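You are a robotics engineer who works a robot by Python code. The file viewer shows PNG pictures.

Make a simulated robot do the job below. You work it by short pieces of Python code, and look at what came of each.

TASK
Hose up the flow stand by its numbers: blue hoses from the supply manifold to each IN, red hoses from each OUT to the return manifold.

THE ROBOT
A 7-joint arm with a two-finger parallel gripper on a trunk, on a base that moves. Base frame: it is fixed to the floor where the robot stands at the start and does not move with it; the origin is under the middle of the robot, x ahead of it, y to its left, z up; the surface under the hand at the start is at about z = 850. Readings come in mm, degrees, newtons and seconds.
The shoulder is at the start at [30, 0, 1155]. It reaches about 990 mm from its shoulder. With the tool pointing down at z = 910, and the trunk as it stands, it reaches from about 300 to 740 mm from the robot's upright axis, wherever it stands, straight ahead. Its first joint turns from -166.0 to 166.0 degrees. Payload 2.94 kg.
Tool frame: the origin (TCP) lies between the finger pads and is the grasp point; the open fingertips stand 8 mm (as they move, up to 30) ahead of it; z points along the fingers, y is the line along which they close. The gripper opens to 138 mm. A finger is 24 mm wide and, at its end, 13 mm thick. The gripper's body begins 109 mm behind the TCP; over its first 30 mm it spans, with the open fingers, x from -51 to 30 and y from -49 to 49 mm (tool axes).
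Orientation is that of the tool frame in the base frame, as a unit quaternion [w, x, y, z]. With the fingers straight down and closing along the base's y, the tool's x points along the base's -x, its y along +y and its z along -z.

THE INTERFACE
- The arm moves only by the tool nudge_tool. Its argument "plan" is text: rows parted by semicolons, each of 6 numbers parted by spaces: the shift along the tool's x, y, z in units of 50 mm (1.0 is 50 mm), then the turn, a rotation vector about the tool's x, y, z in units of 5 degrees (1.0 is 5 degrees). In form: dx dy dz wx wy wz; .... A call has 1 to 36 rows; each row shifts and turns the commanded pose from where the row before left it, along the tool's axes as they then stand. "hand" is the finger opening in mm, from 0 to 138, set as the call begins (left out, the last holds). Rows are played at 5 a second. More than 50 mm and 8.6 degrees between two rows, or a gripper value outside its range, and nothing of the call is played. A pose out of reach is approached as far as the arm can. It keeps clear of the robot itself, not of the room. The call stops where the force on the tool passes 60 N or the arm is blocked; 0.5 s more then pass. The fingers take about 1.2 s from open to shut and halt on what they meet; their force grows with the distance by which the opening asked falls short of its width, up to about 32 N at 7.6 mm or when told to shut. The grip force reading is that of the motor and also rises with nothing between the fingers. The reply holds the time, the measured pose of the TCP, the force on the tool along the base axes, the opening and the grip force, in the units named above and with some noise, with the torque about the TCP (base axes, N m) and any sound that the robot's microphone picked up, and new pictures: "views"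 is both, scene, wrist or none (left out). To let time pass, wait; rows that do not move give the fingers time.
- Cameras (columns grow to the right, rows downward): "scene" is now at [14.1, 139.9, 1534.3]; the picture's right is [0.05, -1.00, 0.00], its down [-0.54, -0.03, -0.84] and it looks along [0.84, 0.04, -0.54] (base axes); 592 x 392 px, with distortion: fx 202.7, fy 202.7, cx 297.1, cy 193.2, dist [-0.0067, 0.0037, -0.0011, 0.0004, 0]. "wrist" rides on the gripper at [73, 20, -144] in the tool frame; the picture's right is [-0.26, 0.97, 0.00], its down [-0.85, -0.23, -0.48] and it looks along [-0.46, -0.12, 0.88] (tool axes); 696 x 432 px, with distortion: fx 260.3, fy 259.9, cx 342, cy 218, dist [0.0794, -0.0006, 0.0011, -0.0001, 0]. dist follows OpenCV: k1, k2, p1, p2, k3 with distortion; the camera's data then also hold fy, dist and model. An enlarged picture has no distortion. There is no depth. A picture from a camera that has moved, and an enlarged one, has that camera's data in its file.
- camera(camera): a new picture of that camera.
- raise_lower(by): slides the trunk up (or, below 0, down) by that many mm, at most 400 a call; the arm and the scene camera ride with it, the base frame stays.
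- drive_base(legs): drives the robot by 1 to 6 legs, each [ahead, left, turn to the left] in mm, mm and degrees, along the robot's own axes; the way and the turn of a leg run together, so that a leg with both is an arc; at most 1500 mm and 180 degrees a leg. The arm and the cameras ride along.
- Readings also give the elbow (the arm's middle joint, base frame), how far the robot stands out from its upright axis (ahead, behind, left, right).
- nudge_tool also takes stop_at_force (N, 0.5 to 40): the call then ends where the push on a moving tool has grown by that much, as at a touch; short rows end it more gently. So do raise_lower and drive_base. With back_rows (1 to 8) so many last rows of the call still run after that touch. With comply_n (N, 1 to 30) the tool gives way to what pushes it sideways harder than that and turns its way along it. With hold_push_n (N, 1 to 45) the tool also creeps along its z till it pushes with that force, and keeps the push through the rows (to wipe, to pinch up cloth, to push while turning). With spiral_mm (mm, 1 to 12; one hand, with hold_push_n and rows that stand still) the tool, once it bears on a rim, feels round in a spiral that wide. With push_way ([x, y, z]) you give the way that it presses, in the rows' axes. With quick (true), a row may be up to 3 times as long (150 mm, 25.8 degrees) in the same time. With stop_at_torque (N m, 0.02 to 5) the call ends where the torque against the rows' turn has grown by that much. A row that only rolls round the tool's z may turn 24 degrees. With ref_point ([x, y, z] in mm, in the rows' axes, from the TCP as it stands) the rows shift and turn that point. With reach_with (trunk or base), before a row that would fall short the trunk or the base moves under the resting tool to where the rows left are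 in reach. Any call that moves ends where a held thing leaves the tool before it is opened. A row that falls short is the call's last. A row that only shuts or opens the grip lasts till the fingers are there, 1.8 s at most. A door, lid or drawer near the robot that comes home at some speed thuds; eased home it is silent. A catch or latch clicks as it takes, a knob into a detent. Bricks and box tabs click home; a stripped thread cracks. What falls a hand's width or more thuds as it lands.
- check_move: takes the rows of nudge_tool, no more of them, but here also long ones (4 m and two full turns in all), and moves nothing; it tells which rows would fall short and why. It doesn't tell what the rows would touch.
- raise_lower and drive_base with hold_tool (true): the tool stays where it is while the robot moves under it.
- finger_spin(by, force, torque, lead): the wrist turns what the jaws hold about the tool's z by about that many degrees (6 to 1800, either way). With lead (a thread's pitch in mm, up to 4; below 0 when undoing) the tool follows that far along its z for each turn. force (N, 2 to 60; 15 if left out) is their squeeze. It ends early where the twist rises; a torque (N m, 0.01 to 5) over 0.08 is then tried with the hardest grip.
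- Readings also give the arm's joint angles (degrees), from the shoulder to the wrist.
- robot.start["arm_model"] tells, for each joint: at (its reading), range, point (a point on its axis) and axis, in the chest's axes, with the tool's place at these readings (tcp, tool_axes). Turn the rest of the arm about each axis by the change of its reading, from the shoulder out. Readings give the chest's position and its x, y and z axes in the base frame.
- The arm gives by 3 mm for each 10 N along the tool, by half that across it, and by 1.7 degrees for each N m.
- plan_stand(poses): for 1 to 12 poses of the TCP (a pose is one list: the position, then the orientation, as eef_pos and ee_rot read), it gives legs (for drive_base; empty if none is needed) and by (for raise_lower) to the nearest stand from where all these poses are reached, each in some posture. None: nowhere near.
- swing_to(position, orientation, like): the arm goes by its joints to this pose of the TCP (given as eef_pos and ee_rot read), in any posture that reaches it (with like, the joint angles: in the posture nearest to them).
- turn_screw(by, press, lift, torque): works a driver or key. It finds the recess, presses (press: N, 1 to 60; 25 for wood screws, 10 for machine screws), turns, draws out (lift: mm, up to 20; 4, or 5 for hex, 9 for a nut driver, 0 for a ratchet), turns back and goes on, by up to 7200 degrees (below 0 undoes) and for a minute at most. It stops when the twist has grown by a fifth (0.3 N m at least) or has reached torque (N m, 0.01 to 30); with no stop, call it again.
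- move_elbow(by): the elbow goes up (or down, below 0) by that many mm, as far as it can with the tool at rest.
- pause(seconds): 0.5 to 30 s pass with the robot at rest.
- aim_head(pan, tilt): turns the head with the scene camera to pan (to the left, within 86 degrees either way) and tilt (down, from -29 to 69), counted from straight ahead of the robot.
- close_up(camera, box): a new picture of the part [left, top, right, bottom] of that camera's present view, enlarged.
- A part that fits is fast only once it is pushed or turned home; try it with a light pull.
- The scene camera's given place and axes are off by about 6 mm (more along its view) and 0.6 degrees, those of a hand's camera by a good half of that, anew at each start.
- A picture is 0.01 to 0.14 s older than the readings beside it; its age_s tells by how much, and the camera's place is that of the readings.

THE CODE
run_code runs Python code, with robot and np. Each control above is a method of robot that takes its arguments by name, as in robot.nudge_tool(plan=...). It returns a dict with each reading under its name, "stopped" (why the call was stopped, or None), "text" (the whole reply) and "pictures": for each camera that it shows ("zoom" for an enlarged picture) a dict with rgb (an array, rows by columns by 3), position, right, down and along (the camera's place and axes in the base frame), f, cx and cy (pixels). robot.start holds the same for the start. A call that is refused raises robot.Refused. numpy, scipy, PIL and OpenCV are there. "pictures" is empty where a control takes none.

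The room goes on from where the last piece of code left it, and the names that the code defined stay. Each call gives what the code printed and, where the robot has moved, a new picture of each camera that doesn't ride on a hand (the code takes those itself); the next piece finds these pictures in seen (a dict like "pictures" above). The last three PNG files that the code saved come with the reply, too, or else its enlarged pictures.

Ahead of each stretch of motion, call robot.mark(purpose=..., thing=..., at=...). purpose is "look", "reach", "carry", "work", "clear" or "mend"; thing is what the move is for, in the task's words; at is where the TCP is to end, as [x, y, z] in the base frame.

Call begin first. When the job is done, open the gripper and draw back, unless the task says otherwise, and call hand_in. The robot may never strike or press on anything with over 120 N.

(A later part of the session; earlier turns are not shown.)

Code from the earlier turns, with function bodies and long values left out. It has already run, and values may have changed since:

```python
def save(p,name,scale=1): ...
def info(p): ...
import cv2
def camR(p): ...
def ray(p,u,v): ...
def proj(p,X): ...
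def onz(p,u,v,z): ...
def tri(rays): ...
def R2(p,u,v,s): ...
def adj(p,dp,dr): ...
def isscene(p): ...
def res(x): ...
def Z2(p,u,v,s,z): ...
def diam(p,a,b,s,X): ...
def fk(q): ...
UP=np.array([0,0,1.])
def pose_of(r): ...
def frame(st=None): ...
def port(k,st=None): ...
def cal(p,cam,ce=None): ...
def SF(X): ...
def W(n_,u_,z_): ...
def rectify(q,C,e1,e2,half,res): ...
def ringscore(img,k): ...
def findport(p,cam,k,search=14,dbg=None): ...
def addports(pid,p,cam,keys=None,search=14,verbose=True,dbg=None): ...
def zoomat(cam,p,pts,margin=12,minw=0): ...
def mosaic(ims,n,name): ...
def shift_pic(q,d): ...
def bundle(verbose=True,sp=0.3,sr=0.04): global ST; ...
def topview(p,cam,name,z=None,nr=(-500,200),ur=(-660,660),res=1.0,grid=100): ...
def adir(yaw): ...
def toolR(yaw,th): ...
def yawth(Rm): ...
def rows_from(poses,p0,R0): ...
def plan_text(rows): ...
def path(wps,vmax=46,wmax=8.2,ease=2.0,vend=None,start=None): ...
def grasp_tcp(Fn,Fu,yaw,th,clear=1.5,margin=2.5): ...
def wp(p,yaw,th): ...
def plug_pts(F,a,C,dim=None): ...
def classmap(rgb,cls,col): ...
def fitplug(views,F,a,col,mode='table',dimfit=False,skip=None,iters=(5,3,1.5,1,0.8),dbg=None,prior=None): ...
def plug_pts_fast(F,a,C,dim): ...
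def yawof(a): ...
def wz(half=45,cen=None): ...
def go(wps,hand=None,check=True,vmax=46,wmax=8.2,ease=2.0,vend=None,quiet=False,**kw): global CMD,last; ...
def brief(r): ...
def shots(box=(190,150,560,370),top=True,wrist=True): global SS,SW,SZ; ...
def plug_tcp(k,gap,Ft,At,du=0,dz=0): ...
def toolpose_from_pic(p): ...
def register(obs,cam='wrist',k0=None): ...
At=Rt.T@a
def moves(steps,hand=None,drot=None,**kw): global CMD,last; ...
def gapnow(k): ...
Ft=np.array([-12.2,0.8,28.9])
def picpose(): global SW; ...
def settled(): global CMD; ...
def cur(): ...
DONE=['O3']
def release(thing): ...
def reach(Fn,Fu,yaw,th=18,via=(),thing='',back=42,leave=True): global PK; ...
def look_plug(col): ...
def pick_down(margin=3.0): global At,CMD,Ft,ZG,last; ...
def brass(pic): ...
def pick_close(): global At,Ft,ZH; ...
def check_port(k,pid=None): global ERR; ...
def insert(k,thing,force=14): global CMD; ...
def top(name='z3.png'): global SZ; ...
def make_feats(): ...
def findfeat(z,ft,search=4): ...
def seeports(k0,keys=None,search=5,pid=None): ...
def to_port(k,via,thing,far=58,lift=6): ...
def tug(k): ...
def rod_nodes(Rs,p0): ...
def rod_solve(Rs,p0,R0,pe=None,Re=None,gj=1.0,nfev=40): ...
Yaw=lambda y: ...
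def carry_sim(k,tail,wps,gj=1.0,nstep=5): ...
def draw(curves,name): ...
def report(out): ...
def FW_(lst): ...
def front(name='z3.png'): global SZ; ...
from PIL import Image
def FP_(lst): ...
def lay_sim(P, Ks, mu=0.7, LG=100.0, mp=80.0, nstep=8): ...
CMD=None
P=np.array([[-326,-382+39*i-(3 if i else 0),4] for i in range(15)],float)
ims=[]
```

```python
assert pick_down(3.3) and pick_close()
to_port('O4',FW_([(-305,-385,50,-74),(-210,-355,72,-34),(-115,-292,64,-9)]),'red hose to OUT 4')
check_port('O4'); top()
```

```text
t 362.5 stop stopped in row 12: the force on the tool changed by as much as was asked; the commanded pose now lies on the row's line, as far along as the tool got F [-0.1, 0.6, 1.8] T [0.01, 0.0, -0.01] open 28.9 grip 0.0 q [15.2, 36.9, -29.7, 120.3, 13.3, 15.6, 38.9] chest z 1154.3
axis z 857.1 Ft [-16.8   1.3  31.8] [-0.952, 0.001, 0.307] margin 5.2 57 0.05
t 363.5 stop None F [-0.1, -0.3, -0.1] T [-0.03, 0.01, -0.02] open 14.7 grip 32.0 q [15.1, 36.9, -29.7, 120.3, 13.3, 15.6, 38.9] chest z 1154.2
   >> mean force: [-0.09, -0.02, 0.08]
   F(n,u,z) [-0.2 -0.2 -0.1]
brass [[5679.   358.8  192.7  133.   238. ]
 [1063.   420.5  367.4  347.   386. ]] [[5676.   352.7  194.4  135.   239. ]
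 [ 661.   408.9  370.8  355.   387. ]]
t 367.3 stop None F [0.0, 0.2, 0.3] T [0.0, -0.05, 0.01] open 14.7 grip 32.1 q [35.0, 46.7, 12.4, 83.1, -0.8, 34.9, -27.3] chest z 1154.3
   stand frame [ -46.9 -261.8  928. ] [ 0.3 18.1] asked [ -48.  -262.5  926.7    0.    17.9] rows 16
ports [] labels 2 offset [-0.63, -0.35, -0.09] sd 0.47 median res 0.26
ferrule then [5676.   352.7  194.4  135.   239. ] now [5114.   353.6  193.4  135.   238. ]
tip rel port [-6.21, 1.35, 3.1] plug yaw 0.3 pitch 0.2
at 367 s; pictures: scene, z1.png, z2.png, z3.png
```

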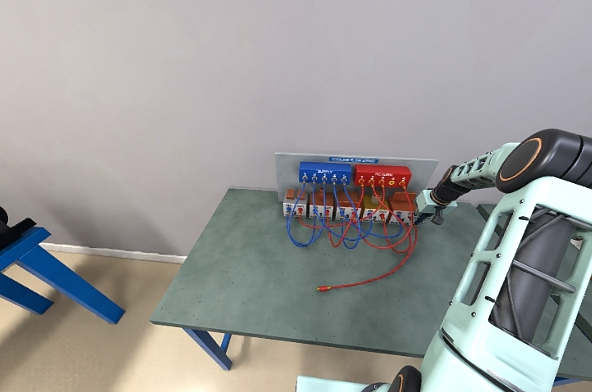

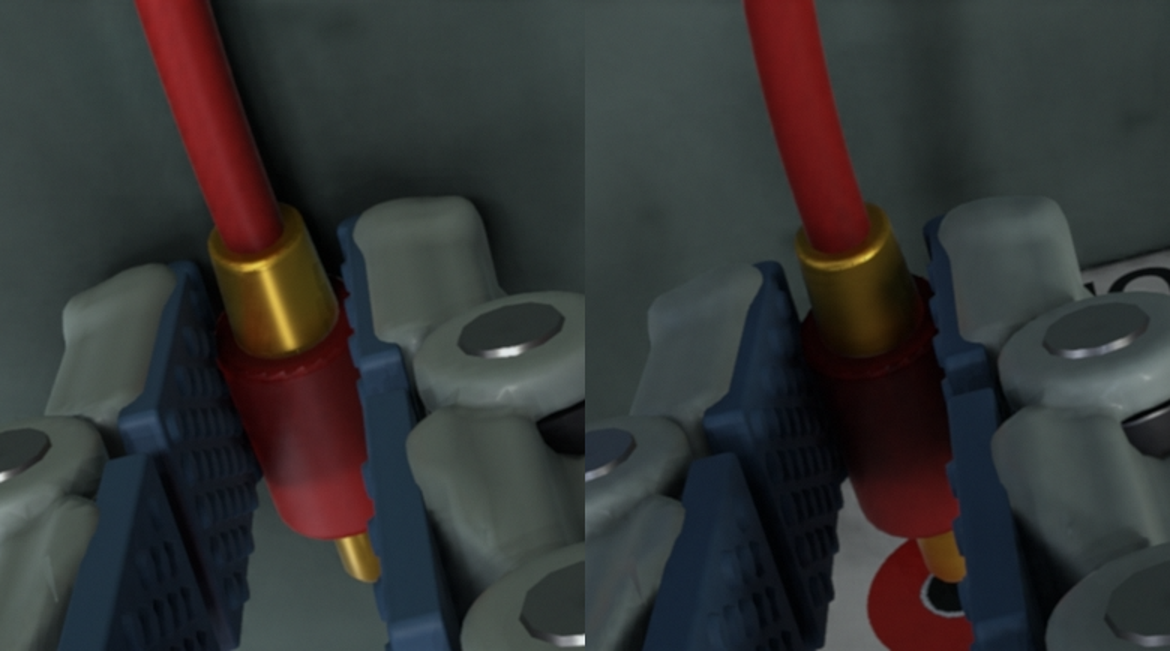

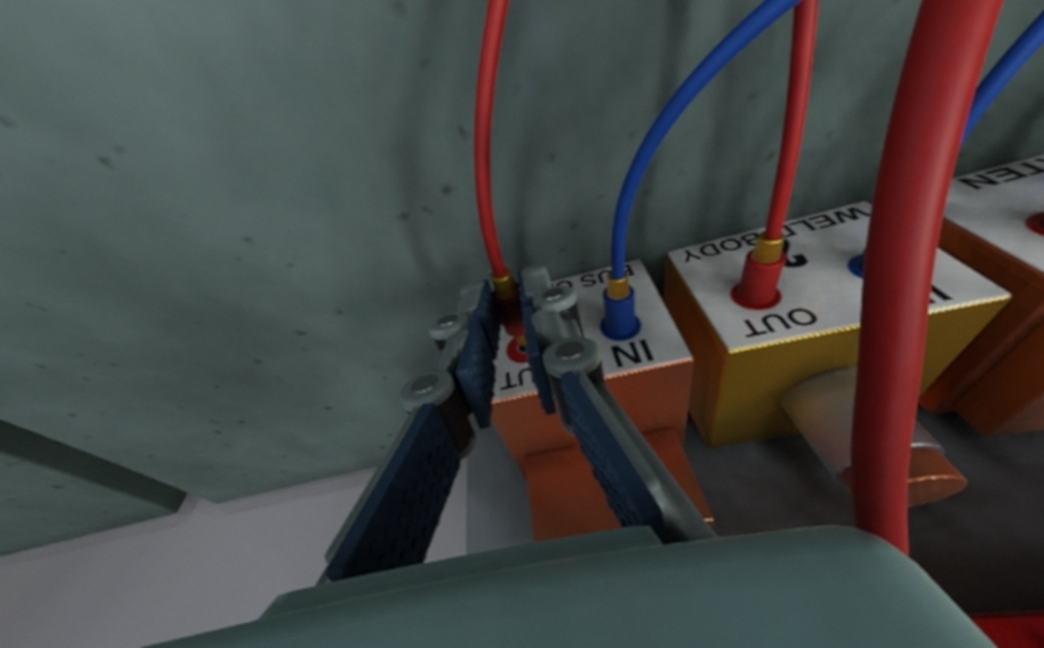

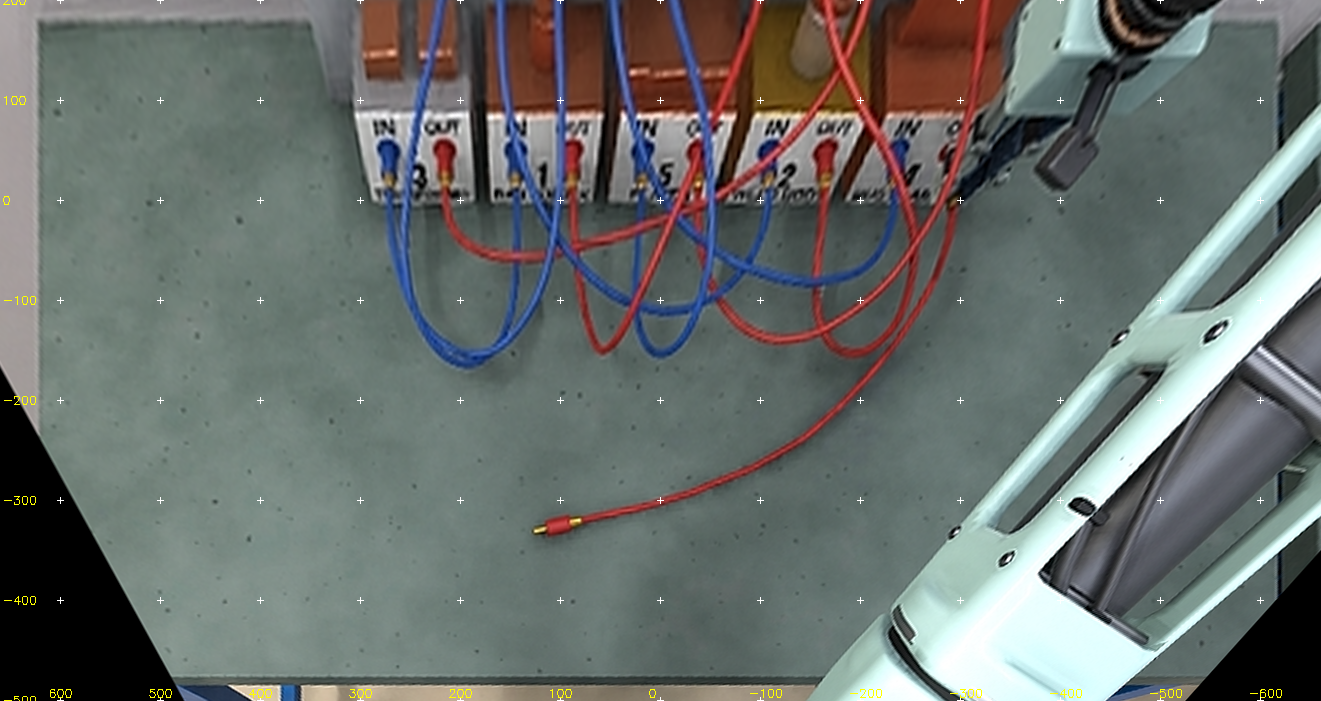

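```python
def overlay(k,d):
    pt,Rt=picpose();z=wz();q=cal(z,'wrist');tip=pt+Rt@(Ft+At*14.3)
    im=cv2.resize(z['rgb'][300:434,320:480],None,fx=6,fy=6,interpolation=cv2.INTER_CUBIC);im=np.clip(im.astype(float)*1.6,0,255).astype(np.uint8)
    o,n,u=frame()
    for rr in(3.4,10.5):
        c=np.array([port(k)+d+u*rr*np.cos(a)+UP*rr*np.sin(a) for a in np.linspace(0,6.283,24)])
        for x,y in (proj(q,c)-[320,300]+0.5)*6: cv2.circle(im,(int(x),int(y)),2,(255,255,0),-1)
    c=np.array([tip+u*2.5*np.cos(a)+UP*2.5*np.sin(a) for a in np.linspace(0,6.283,24)])
    for x,y in (proj(q,c)-[320,300]+0.5)*6: cv2.circle(im,(int(x),int(y)),2,(0,255,0),-1)
    Image.fromarray(im).save('z1.png');print(SF(tip-d)-SF(port(k)), 'px per mm u,z,n',[(proj(q,port(k)+d+v)[0]-proj(q,port(k)+d)[0])*6 for v in (u,UP,n)])
d,_=seeports('O4');overlay('O4',d)
```

```text
ports [] labels 2 offset [-0.63, -0.36, -0.09] sd 0.47 median res 0.26
[-6.2  1.3  3.1] px per mm u,z,n [array([34.3, -7.9]), array([ 3.8, 26.5]), array([ 7.8, 22. ])]
at 367 s; pictures: z1.png
```

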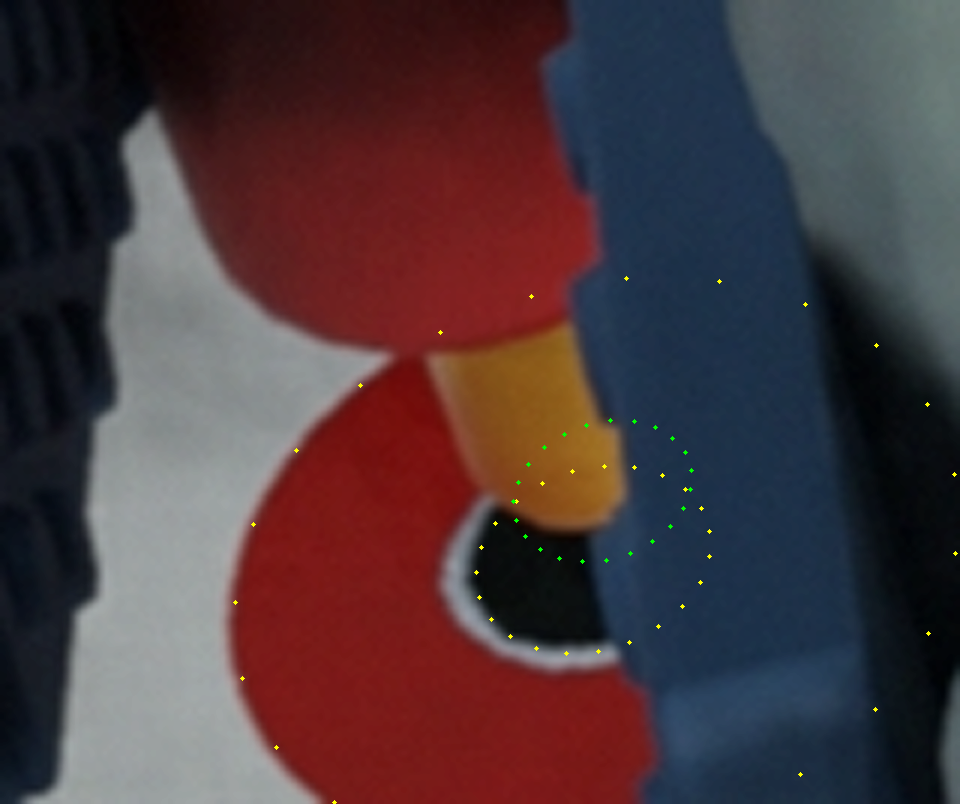

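```python
ERR[1]-=0.1
print(insert('O4','red hose plug into OUT 4') and tug('O4'))
top()
```

```text
t 370.2 stop stopped in row 12: the force on the tool changed by as much as was asked; the commanded pose now lies on the row's line, as far along as the tool got F [-3.7, 0.4, 2.8] T [0.03, 0.04, 0.03] open 14.7 grip 32.6 q [33.1, 50.0, 11.6, 76.9, -1.4, 38.3, -26.2] chest z 1154.3
   >> heard: snap
   F(n,u,z) [-3.4  1.6  2.8]
ports [] labels 2 offset [-0.29, 0.46, -0.33] sd 0.48 median res 0.24
sleeve front rel port [-0.32, -0.05, -0.2]
ports [] labels 2 offset [-0.29, 0.46, -0.33] sd 0.48 median res 0.25
t 371.2 stop None F [2.1, 3.2, 1.0] T [0.07, -0.04, 0.01] open 14.7 grip 31.4 q [33.7, 49.6, 12.1, 77.9, -1.1, 37.2, -26.9] chest z 1154.3
   >> mean force: [1.7, 2.5, 0.81]
   F(n,u,z) [3.  2.3 1. ]
ports [] labels 2 offset [-1.78, 0.15, -0.37] sd 0.49 median res 0.13
pull 2.4 N, plug moved -0.32 mm
True
at 371 s; pictures: scene, z1.png, z3.png
```

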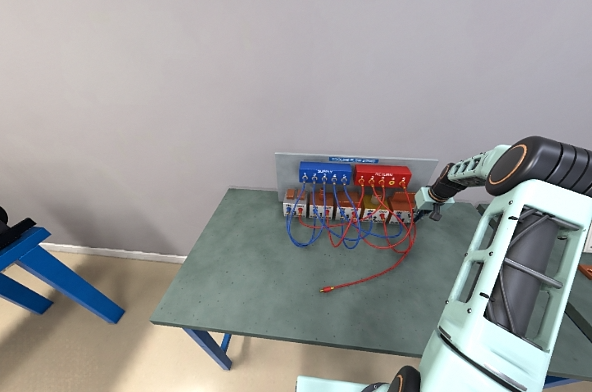

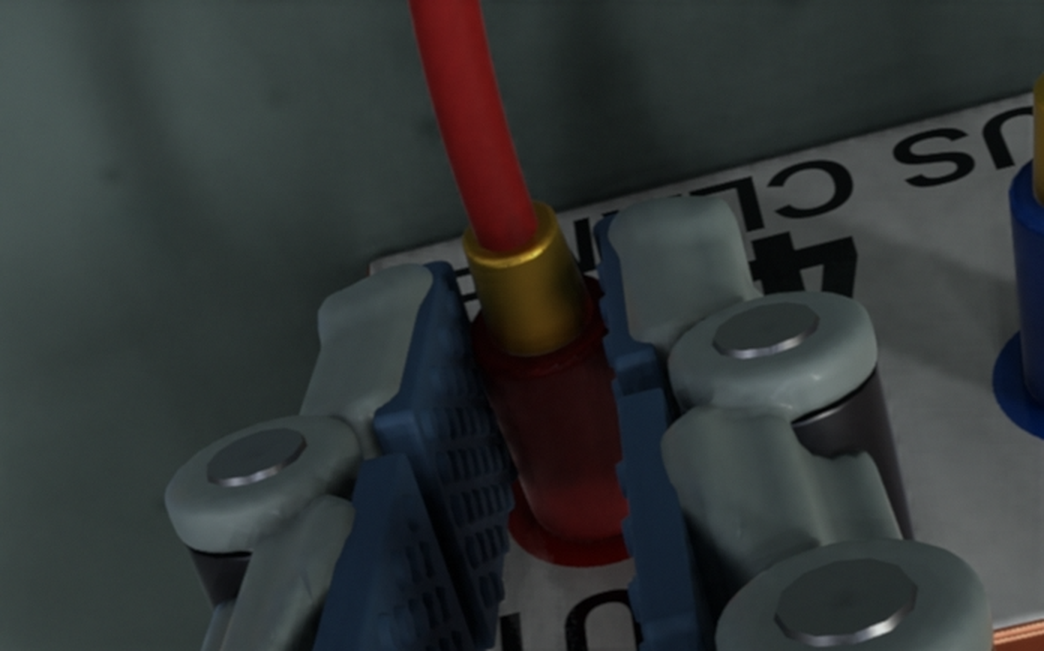

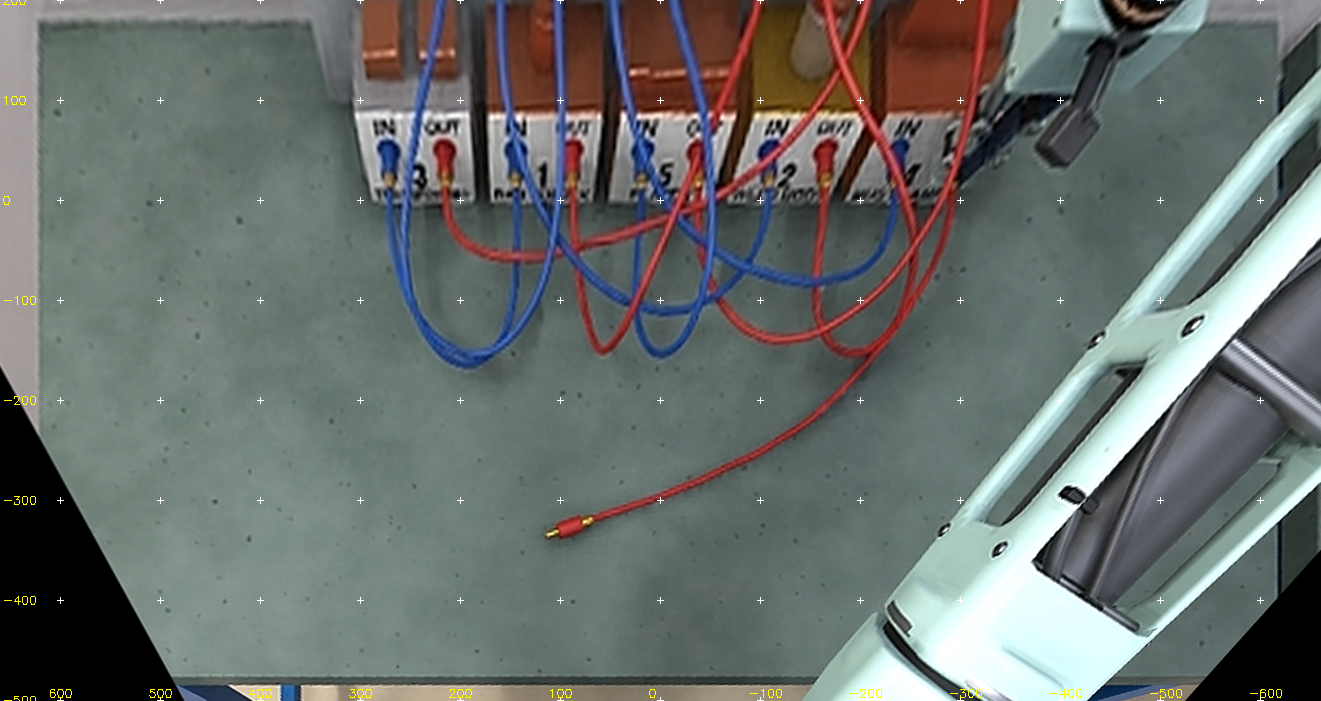

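```python
release('red hose plug in OUT 4')
reach(-333,100,109,th=18,via=[(-130,-268,1000,8,18),(-255,-160,1030,52,18)],thing='free end of the red hose of OUT 4')
nm,er=look_plug('r'); top()
o,Rs=carry_sim('O4',(-333,100,7,109),[(-318,80,65,102),(-265,-10,175,68),(-170,-105,230,28),(-90,-148,220,6),(-18,-155,204,0),(40,-155,194,0)],nstep=3)
for P,q in o[::3]: print(q.round(),'min n',P[:,0].min().round(),'u range',P[:,1].min().round(),P[:,1].max().round())
print(o[-1][0].round())
```

```text
t 371.9 stop None F [0.2, 1.0, 0.0] T [-0.01, 0.04, 0.01] open 27.8 grip 0.1 q [33.8, 49.4, 11.9, 78.5, -1.0, 36.7, -26.5] chest z 1154.2
   >> mean force: [0.42, 0.74, 0.37]
   F(n,u,z) [0.5 0.9 0. ]
t 376.3 stop None F [0.1, -0.2, 0.4] T [-0.02, 0.03, -0.03] open 27.8 grip 0.1 q [43.1, 29.5, 46.4, 132.1, -6.8, 32.7, -102.9] chest z 1155.3
   stand frame [-321.2   65.6  921. ] [109.3  18.2] asked [-321.3   65.9  921.9  109.    18. ] rows 19
plug [-331.5  101.5  857.4] 109.4 56 0.1
[-333.  100.    7.  109.] min n -322.0 u range -262.0 67.0
[-318.   80.   65.  102.] min n -311.0 u range -262.0 46.0
[-265.  -10.  175.   68.] min n -292.0 u range -262.0 -42.0
[-170. -105.  230.   28.] min n -257.0 u range -262.0 -121.0
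[ -90. -148.  220.    6.] min n -226.0 u range -263.0 -152.0
[ -18. -155.  204.    0.] min n -187.0 u range -263.0 -133.0
[  40. -155.  194.    0.] min n -157.0 u range -262.0 -120.0
[[ -35. -262.   50.]
 [ -73. -262.   41.]
 [-108. -255.   25.]
 [-138. -235.   10.]
 [-156. -201.    3.]
 [-157. -163.    7.]
 [-142. -133.   27.]
 [-121. -120.   57.]
 [ -99. -120.   89.]
 [ -79. -129.  122.]
 [ -57. -140.  152.]
 [ -31. -150.  179.]
 [   5. -155.  194.]]
at 376 s; pictures: scene, z1.png, z2.png, z3.png
```

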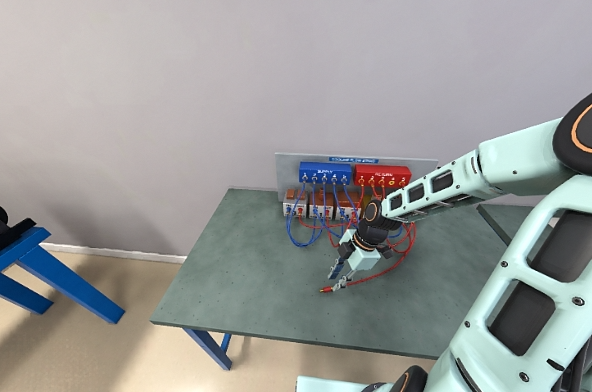

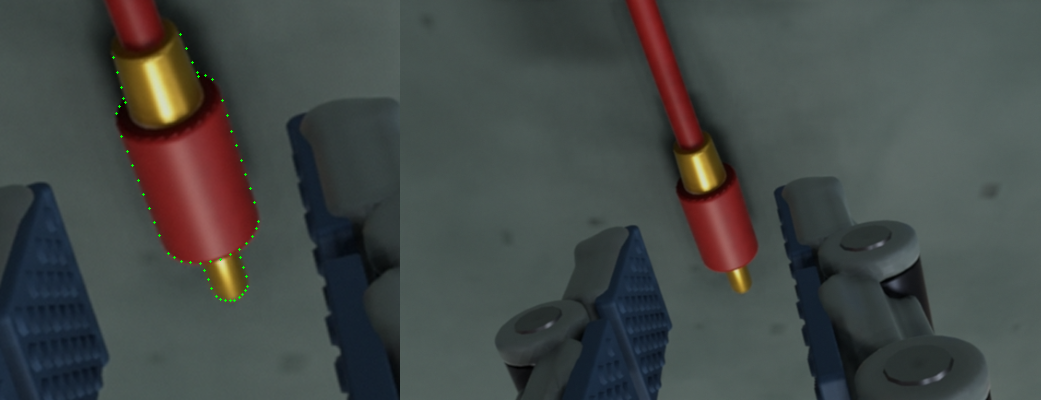

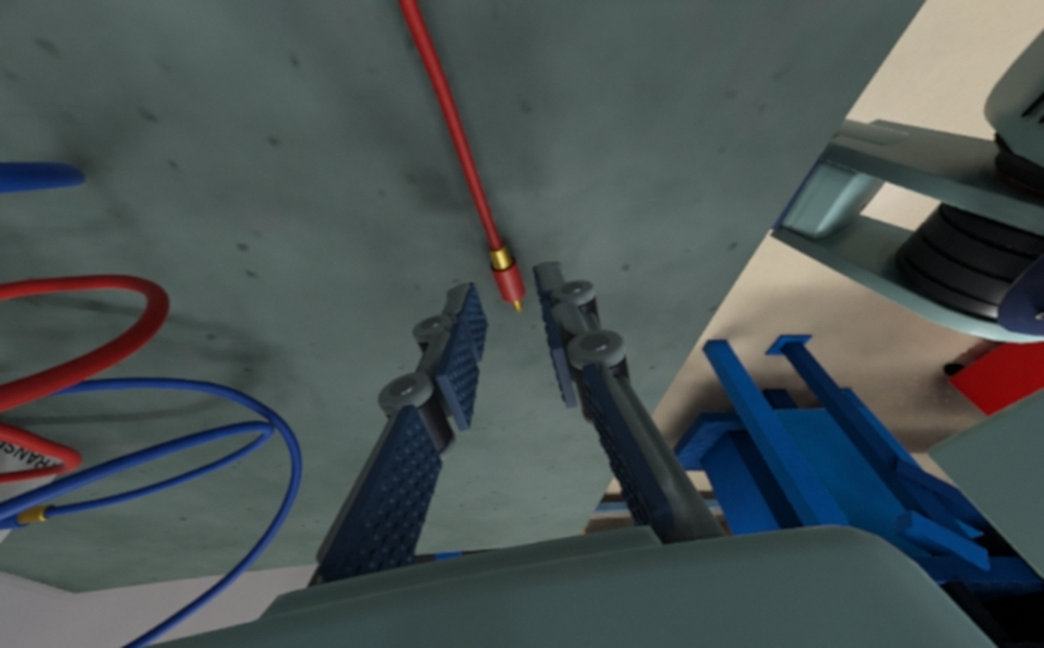

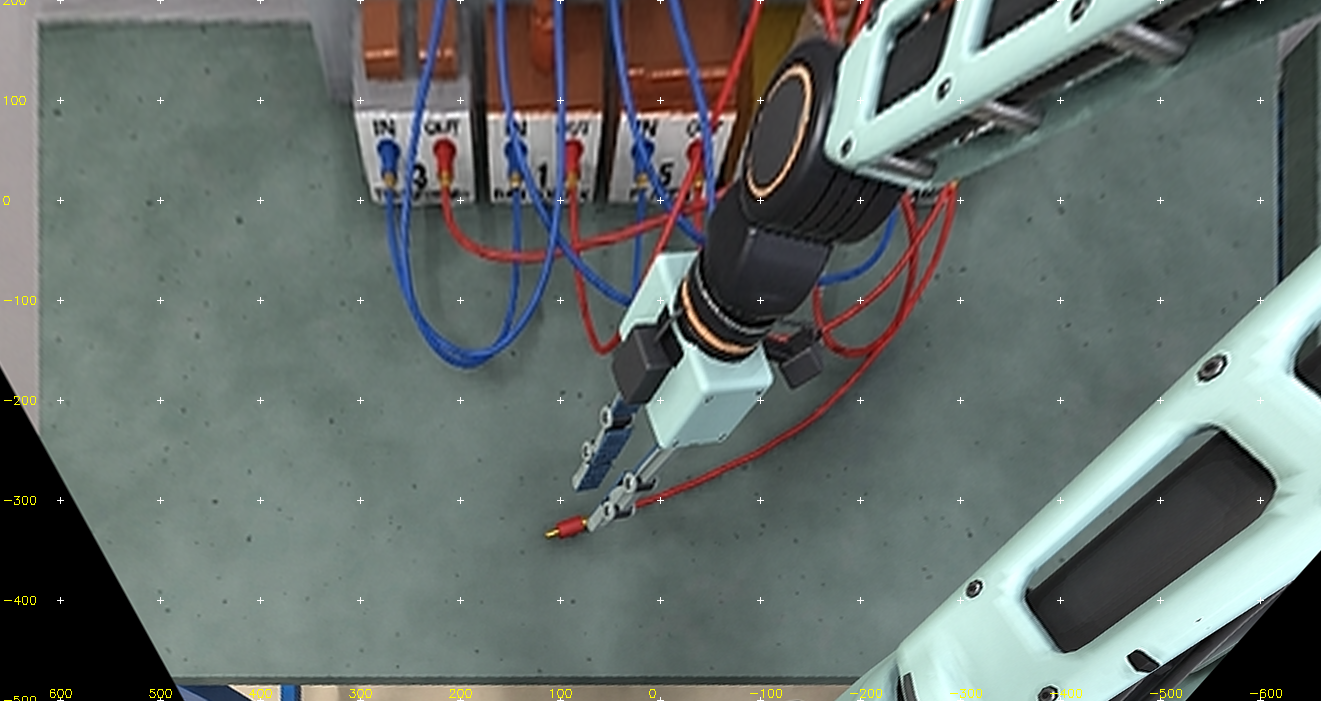

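```python
assert pick_down(3.3) and pick_close()
to_port('R4',FW_([(-318,80,65,102),(-265,-10,175,68),(-170,-105,230,28),(-90,-148,220,6)]),'red hose from OUT 4 to RETURN 4',lift=10)
check_port('R4'); front()
```

```text
t 379.4 stop stopped in row 13: the force on the tool changed by as much as was asked; the commanded pose now lies on the row's line, as far along as the tool got F [-0.1, 0.3, -0.4] T [-0.02, 0.01, -0.03] open 27.8 grip 0.1 q [36.4, 34.9, 40.8, 132.6, -11.0, 26.2, -99.4] chest z 1155.2
axis z 857.8 Ft [-16.1  -0.9  31.8] [-0.95, -0.01, 0.313] margin 4.5 57 0.05
t 380.2 stop None F [1.0, -0.5, -0.2] T [0.0, 0.02, 0.0] open 15.2 grip 31.8 q [36.4, 34.9, 40.8, 132.6, -11.0, 26.2, -99.4] chest z 1155.3
   >> mean force: [-0.03, 0.03, 0.05]
   F(n,u,z) [ 0.8 -0.8 -0.2]
brass [[5377.   344.5  193.1  133.   242. ]
 [1082.   405.9  367.   347.   386. ]] [[5479.   351.5  190.7  130.   240. ]
 [ 683.   410.3  366.6  349.   383. ]]
t 384.4 stop None F [-1.1, 0.2, -0.7] T [0.01, -0.03, -0.02] open 15.2 grip 31.8 q [30.8, 37.5, 24.2, 77.0, -13.1, 50.5, -6.9] chest z 1155.3
   stand frame [  -6.8 -156.3 1069.7] [ 0.3 18.5] asked [  -7.5 -155.5 1070.7    0.    18.3] rows 19
ports [] labels 12 offset [-0.77, -0.47, 0.95] sd 0.13 median res 0.09
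ferrule then [5479.   351.5  190.7  130.   240. ] now [55649.    154.9   113.5     0.    296. ]
tip rel port [-6.44, -0.08, -0.25] plug yaw 0.3 pitch 0.2
at 384 s; pictures: scene, z1.png, z2.png, z3.png
```

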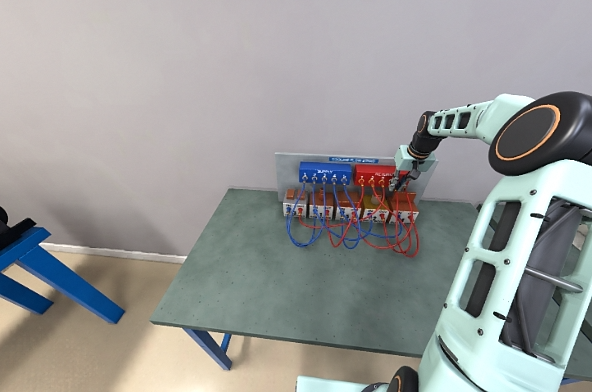

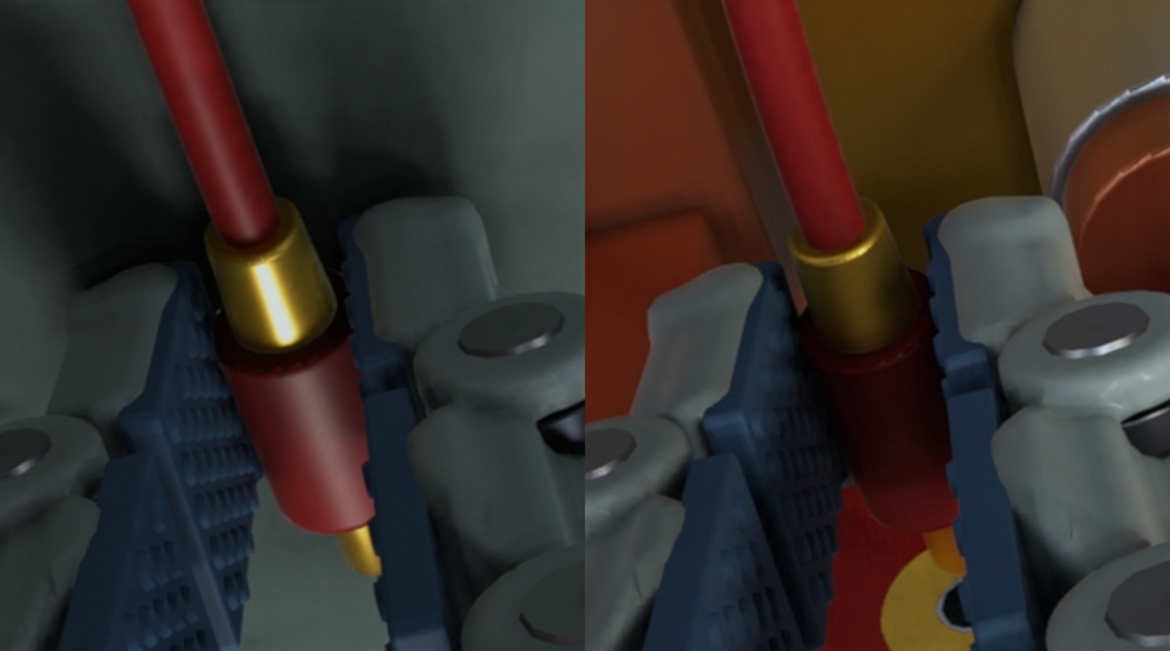

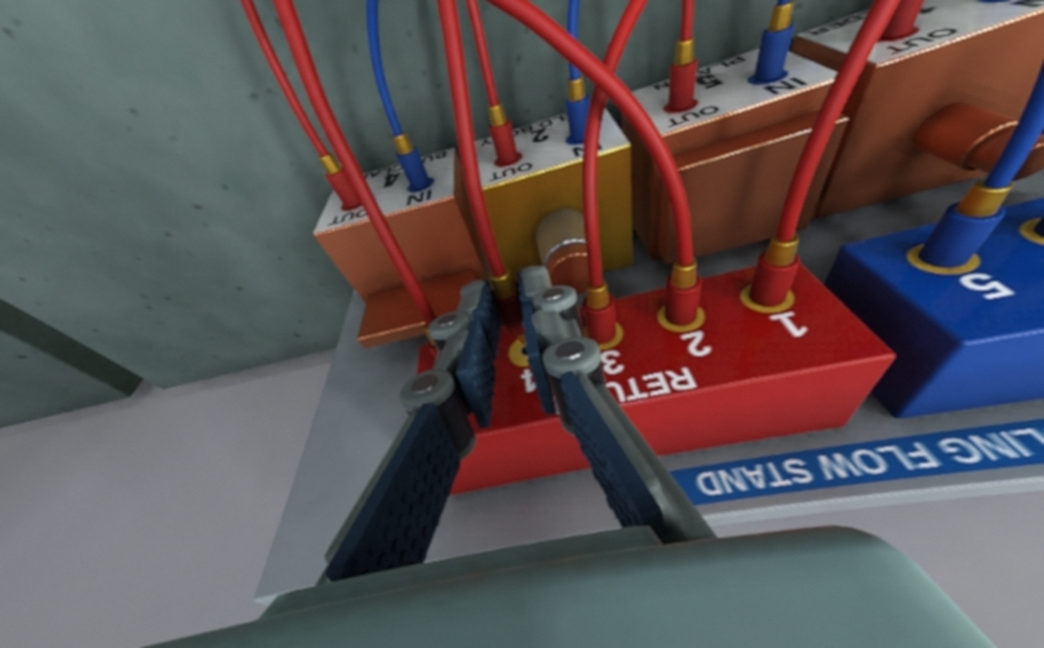

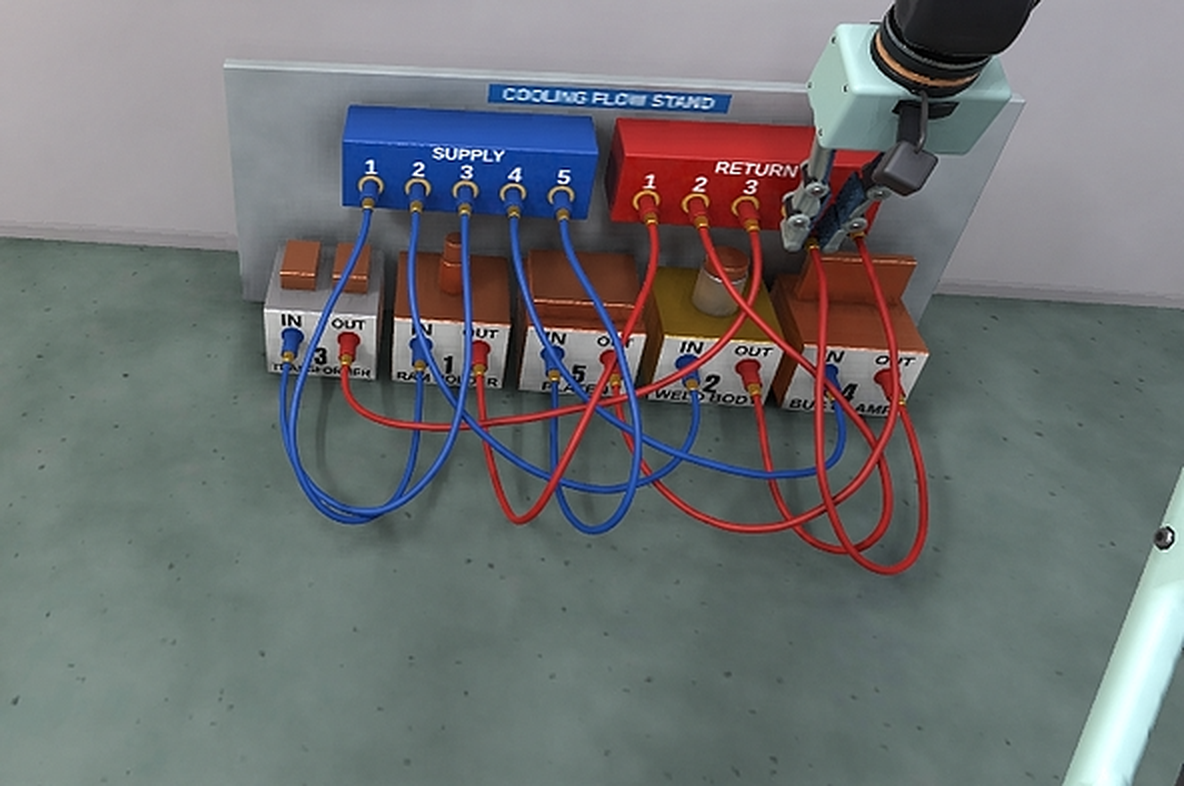

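```python
ERR[1]+=0.2
print(insert('R4','red hose plug into RETURN 4') and tug('R4'))
front();print(len(DONE),sorted(DONE))
```

```text
t 387.1 stop stopped in row 11: the force on the tool changed by as much as was asked; the commanded pose now lies on the row's line, as far along as the tool got F [-0.7, 0.4, -1.4] T [0.02, 0.02, -0.03] open 15.2 grip 32.7 q [29.0, 40.7, 23.6, 70.9, -13.4, 53.8, -6.9] chest z 1155.3
   F(n,u,z) [-0.5  0.6 -1.4]
ports [] labels 10 offset [-1.09, -0.17, -0.49] sd 0.18 median res 0.08
sleeve front rel port [-2.64, -0.28, 0.47]
False
19 ['I1', 'I2', 'I3', 'I4', 'I5', 'O1', 'O2', 'O3', 'O4', 'O5', 'R1', 'R2', 'R3', 'R5', 'S1', 'S2', 'S3', 'S4', 'S5']
at 387 s; pictures: scene, z1.png, z3.png
```

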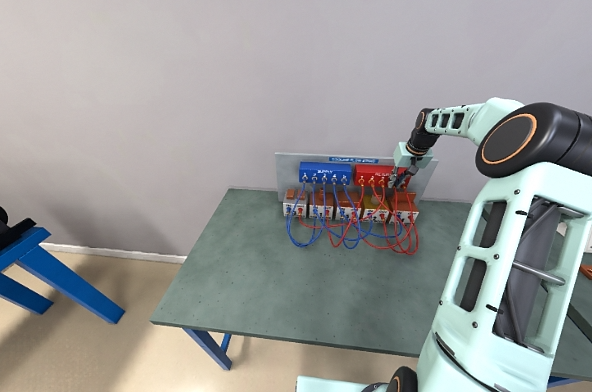

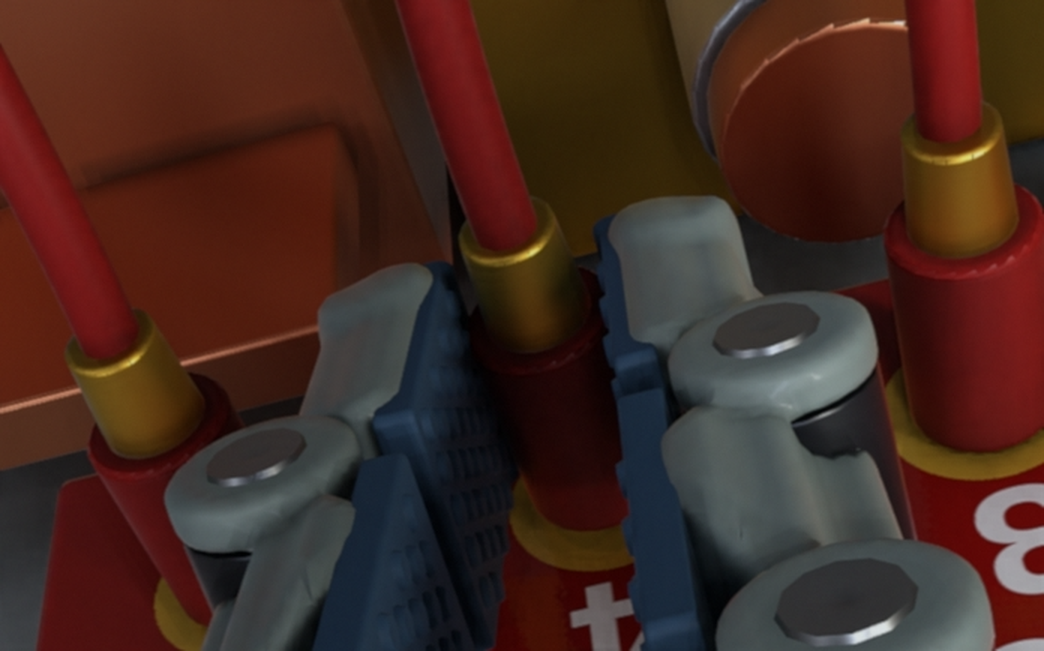

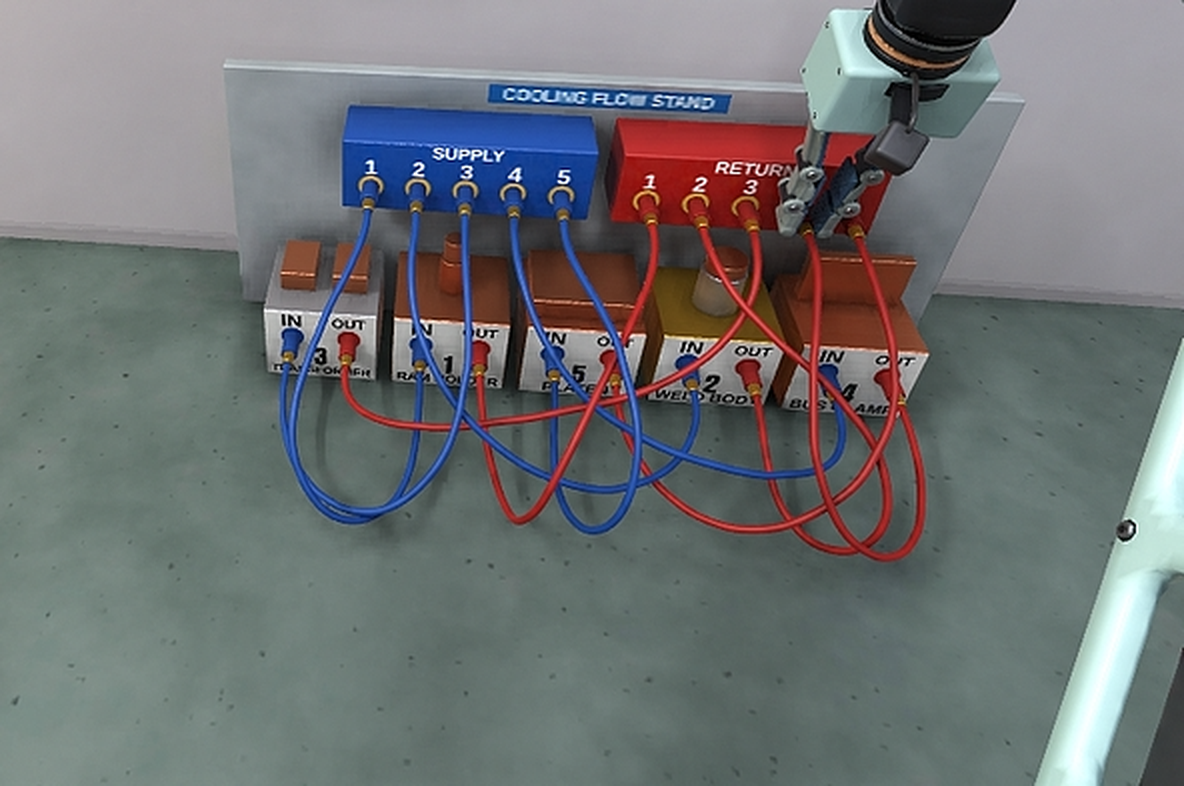

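```python
robot.mark(purpose='work',thing='red hose plug into RETURN 4',at=W(*plug_tcp('R4',0,Ft,At)[:3]).round().tolist())
p,Rm=CMD
r=moves([(2.5,0.2,-0.2)]+[(2.5,0,0)]*5,stop_at_force=21);snap='snap' in r['text']
d,(pt,Rt)=seeports('R4');e=SF(pt+Rt@Ft-d)-SF(port('R4'));print(snap,'sleeve front rel port',np.round(e,2).tolist())
if r['stopped']: CMD=(pt,Rm)
save(wz(),'z1.png',1.5)
if snap and e[0]>-1.2: print(tug('R4'))
```

```text
t 388.6 stop None F [-18.5, -5.5, 2.7] T [-0.16, 0.48, 0.0] open 15.2 grip 31.9 q [27.7, 42.9, 23.1, 66.8, -13.8, 56.8, -6.8] chest z 1156.6
   >> heard: snap
   F(n,u,z) [-19.3   1.    2.7]
ports [] labels 10 offset [-0.04, -1.23, 0.73] sd 0.18 median res 0.13
True sleeve front rel port [2.53, 0.1, 1.2]
ports [] labels 10 offset [-0.04, -1.23, 0.73] sd 0.18 median res 0.14
t 389.7 stop None F [-11.1, -2.5, 2.4] T [-0.09, 0.35, 0.01] open 15.2 grip 32.0 q [28.2, 42.1, 23.3, 68.3, -13.5, 55.3, -6.9] chest z 1154.7
   >> mean force: [-11.48, -3.26, 1.1]
   F(n,u,z) [-11.3   1.3   2.4]
ports [] labels 10 offset [0.3, 0.71, -0.7] sd 0.18 median res 0.11
pull -11.9 N, plug moved 0.01 mm
False
at 390 s; pictures: scene, z1.png
```

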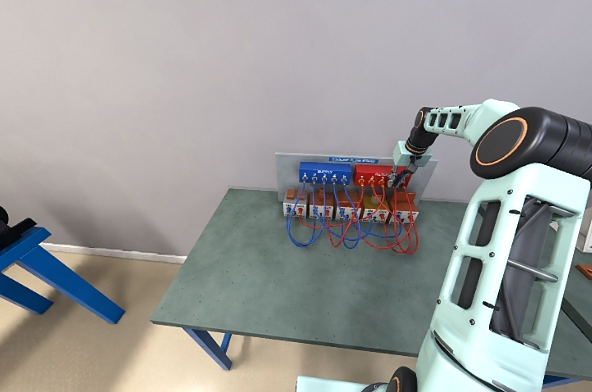

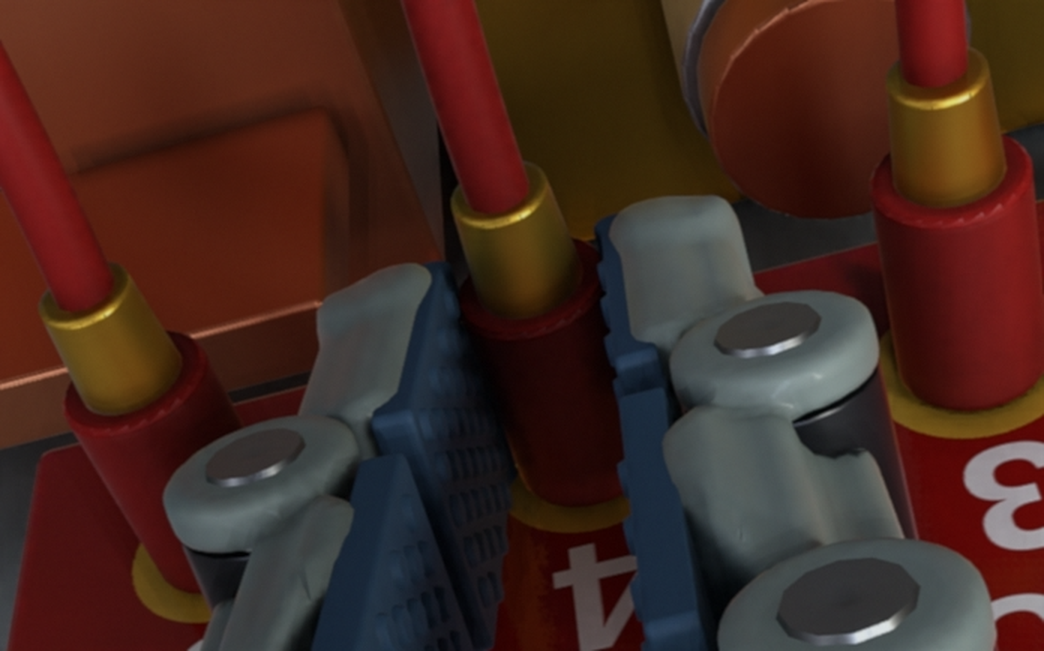

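```python
d,(pt,Rt)=seeports('R4');e0=SF(pt+Rt@Ft-d)-SF(port('R4'))
r=moves([(-2.25,0,0)]*4+[(0,0,0)]*2)
d,(pt,Rt)=seeports('R4');e1=SF(pt+Rt@Ft-d)-SF(port('R4'));o,n,u=frame();print(e0,e1,np.array(r['mean force'])@n)
save(wz(),'z1.png',1.5)
```

```text
ports [] labels 10 offset [0.3, 0.71, -0.7] sd 0.18 median res 0.12
t 391.0 stop None F [5.5, 1.6, -1.0] T [0.0, -0.11, -0.02] open 15.2 grip 32.4 q [29.0, 40.7, 23.5, 71.0, -13.2, 52.8, -7.0] chest z 1155.9
   >> mean force: [5.42, 2.12, -0.92]
   F(n,u,z) [ 5.7 -0.3 -1. ]
ports [] labels 9 offset [-1.17, 0.13, 0.48] sd 0.18 median res 0.06
[2.5 0.1 1.3] [2.5 0.2 1.6] 5.816509338686684
at 391 s; pictures: scene, z1.png
```

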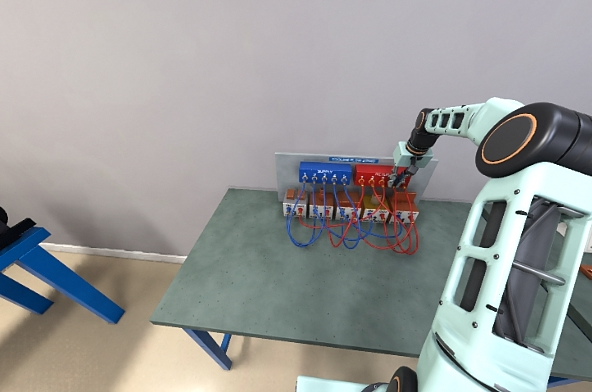

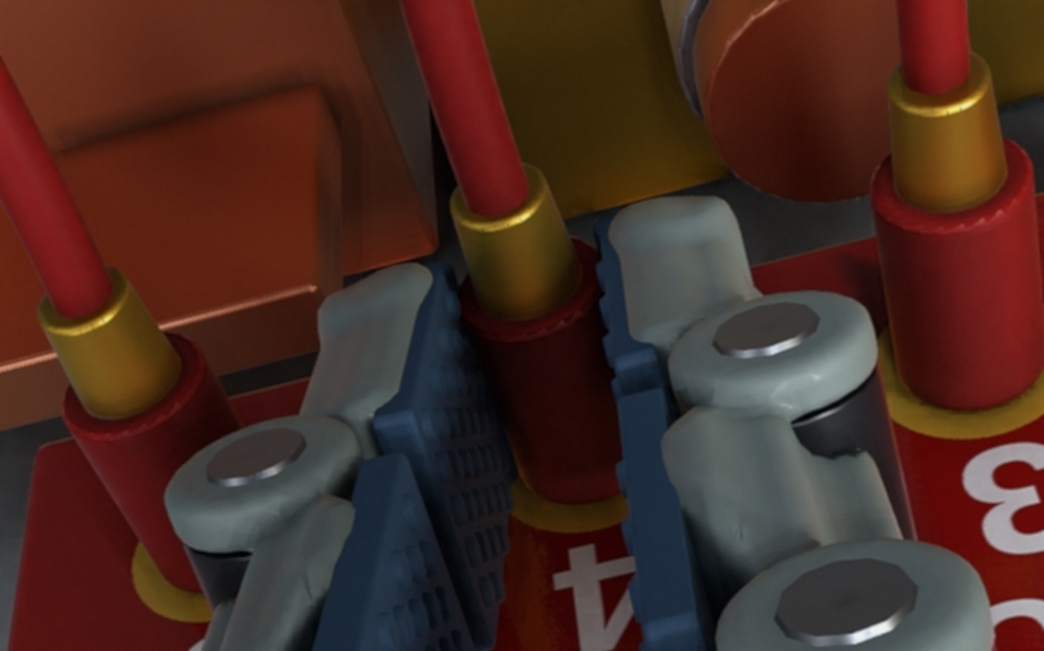

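```python
DONE.append('R4')
robot.mark(purpose='clear',thing='red hose plug in RETURN 4',at=W(-230,-220,1160).round().tolist())
moves([(0,0,0)],hand=28)
p,Rm=CMD;y0,t0=yawth(Rm)
go([wp(p+UP*30-frame()[1]*14,y0,t0),(-90,-165,1130,0,19),(-230,-220,1160,0,20)])
z=robot.close_up(camera='scene',box=[272,152,432,262])['pictures']['zoom'];save(z,'z1.png',2.4)
z=robot.close_up(camera='scene',box=[276,158,366,222])['pictures']['zoom'];save(z,'z2.png',2)
z=robot.close_up(camera='scene',box=[340,162,430,226])['pictures']['zoom'];save(z,'z3.png',2)
```

```text
t 392.4 stop None F [0.9, -0.8, -0.6] T [0.0, 0.0, 0.01] open 27.6 grip 0.0 q [28.9, 40.9, 23.5, 70.7, -13.2, 52.9, -7.0] chest z 1154.8
   >> mean force: [-0.19, -0.06, -0.02]
   F(n,u,z) [ 0.6 -1.1 -0.6]
t 394.7 stop None F [-0.5, 0.4, -0.3] T [0.0, -0.02, 0.02] open 27.6 grip 0.1 q [57.6, 2.9, 23.7, 109.2, 13.2, 52.1, -40.8] chest z 1154.8
   stand frame [-230.2 -221.6 1160.4] [ 0.2 20.4] asked [-230 -220 1160    0   20] rows 9
at 395 s; pictures: scene, z1.png, z2.png, z3.png
```

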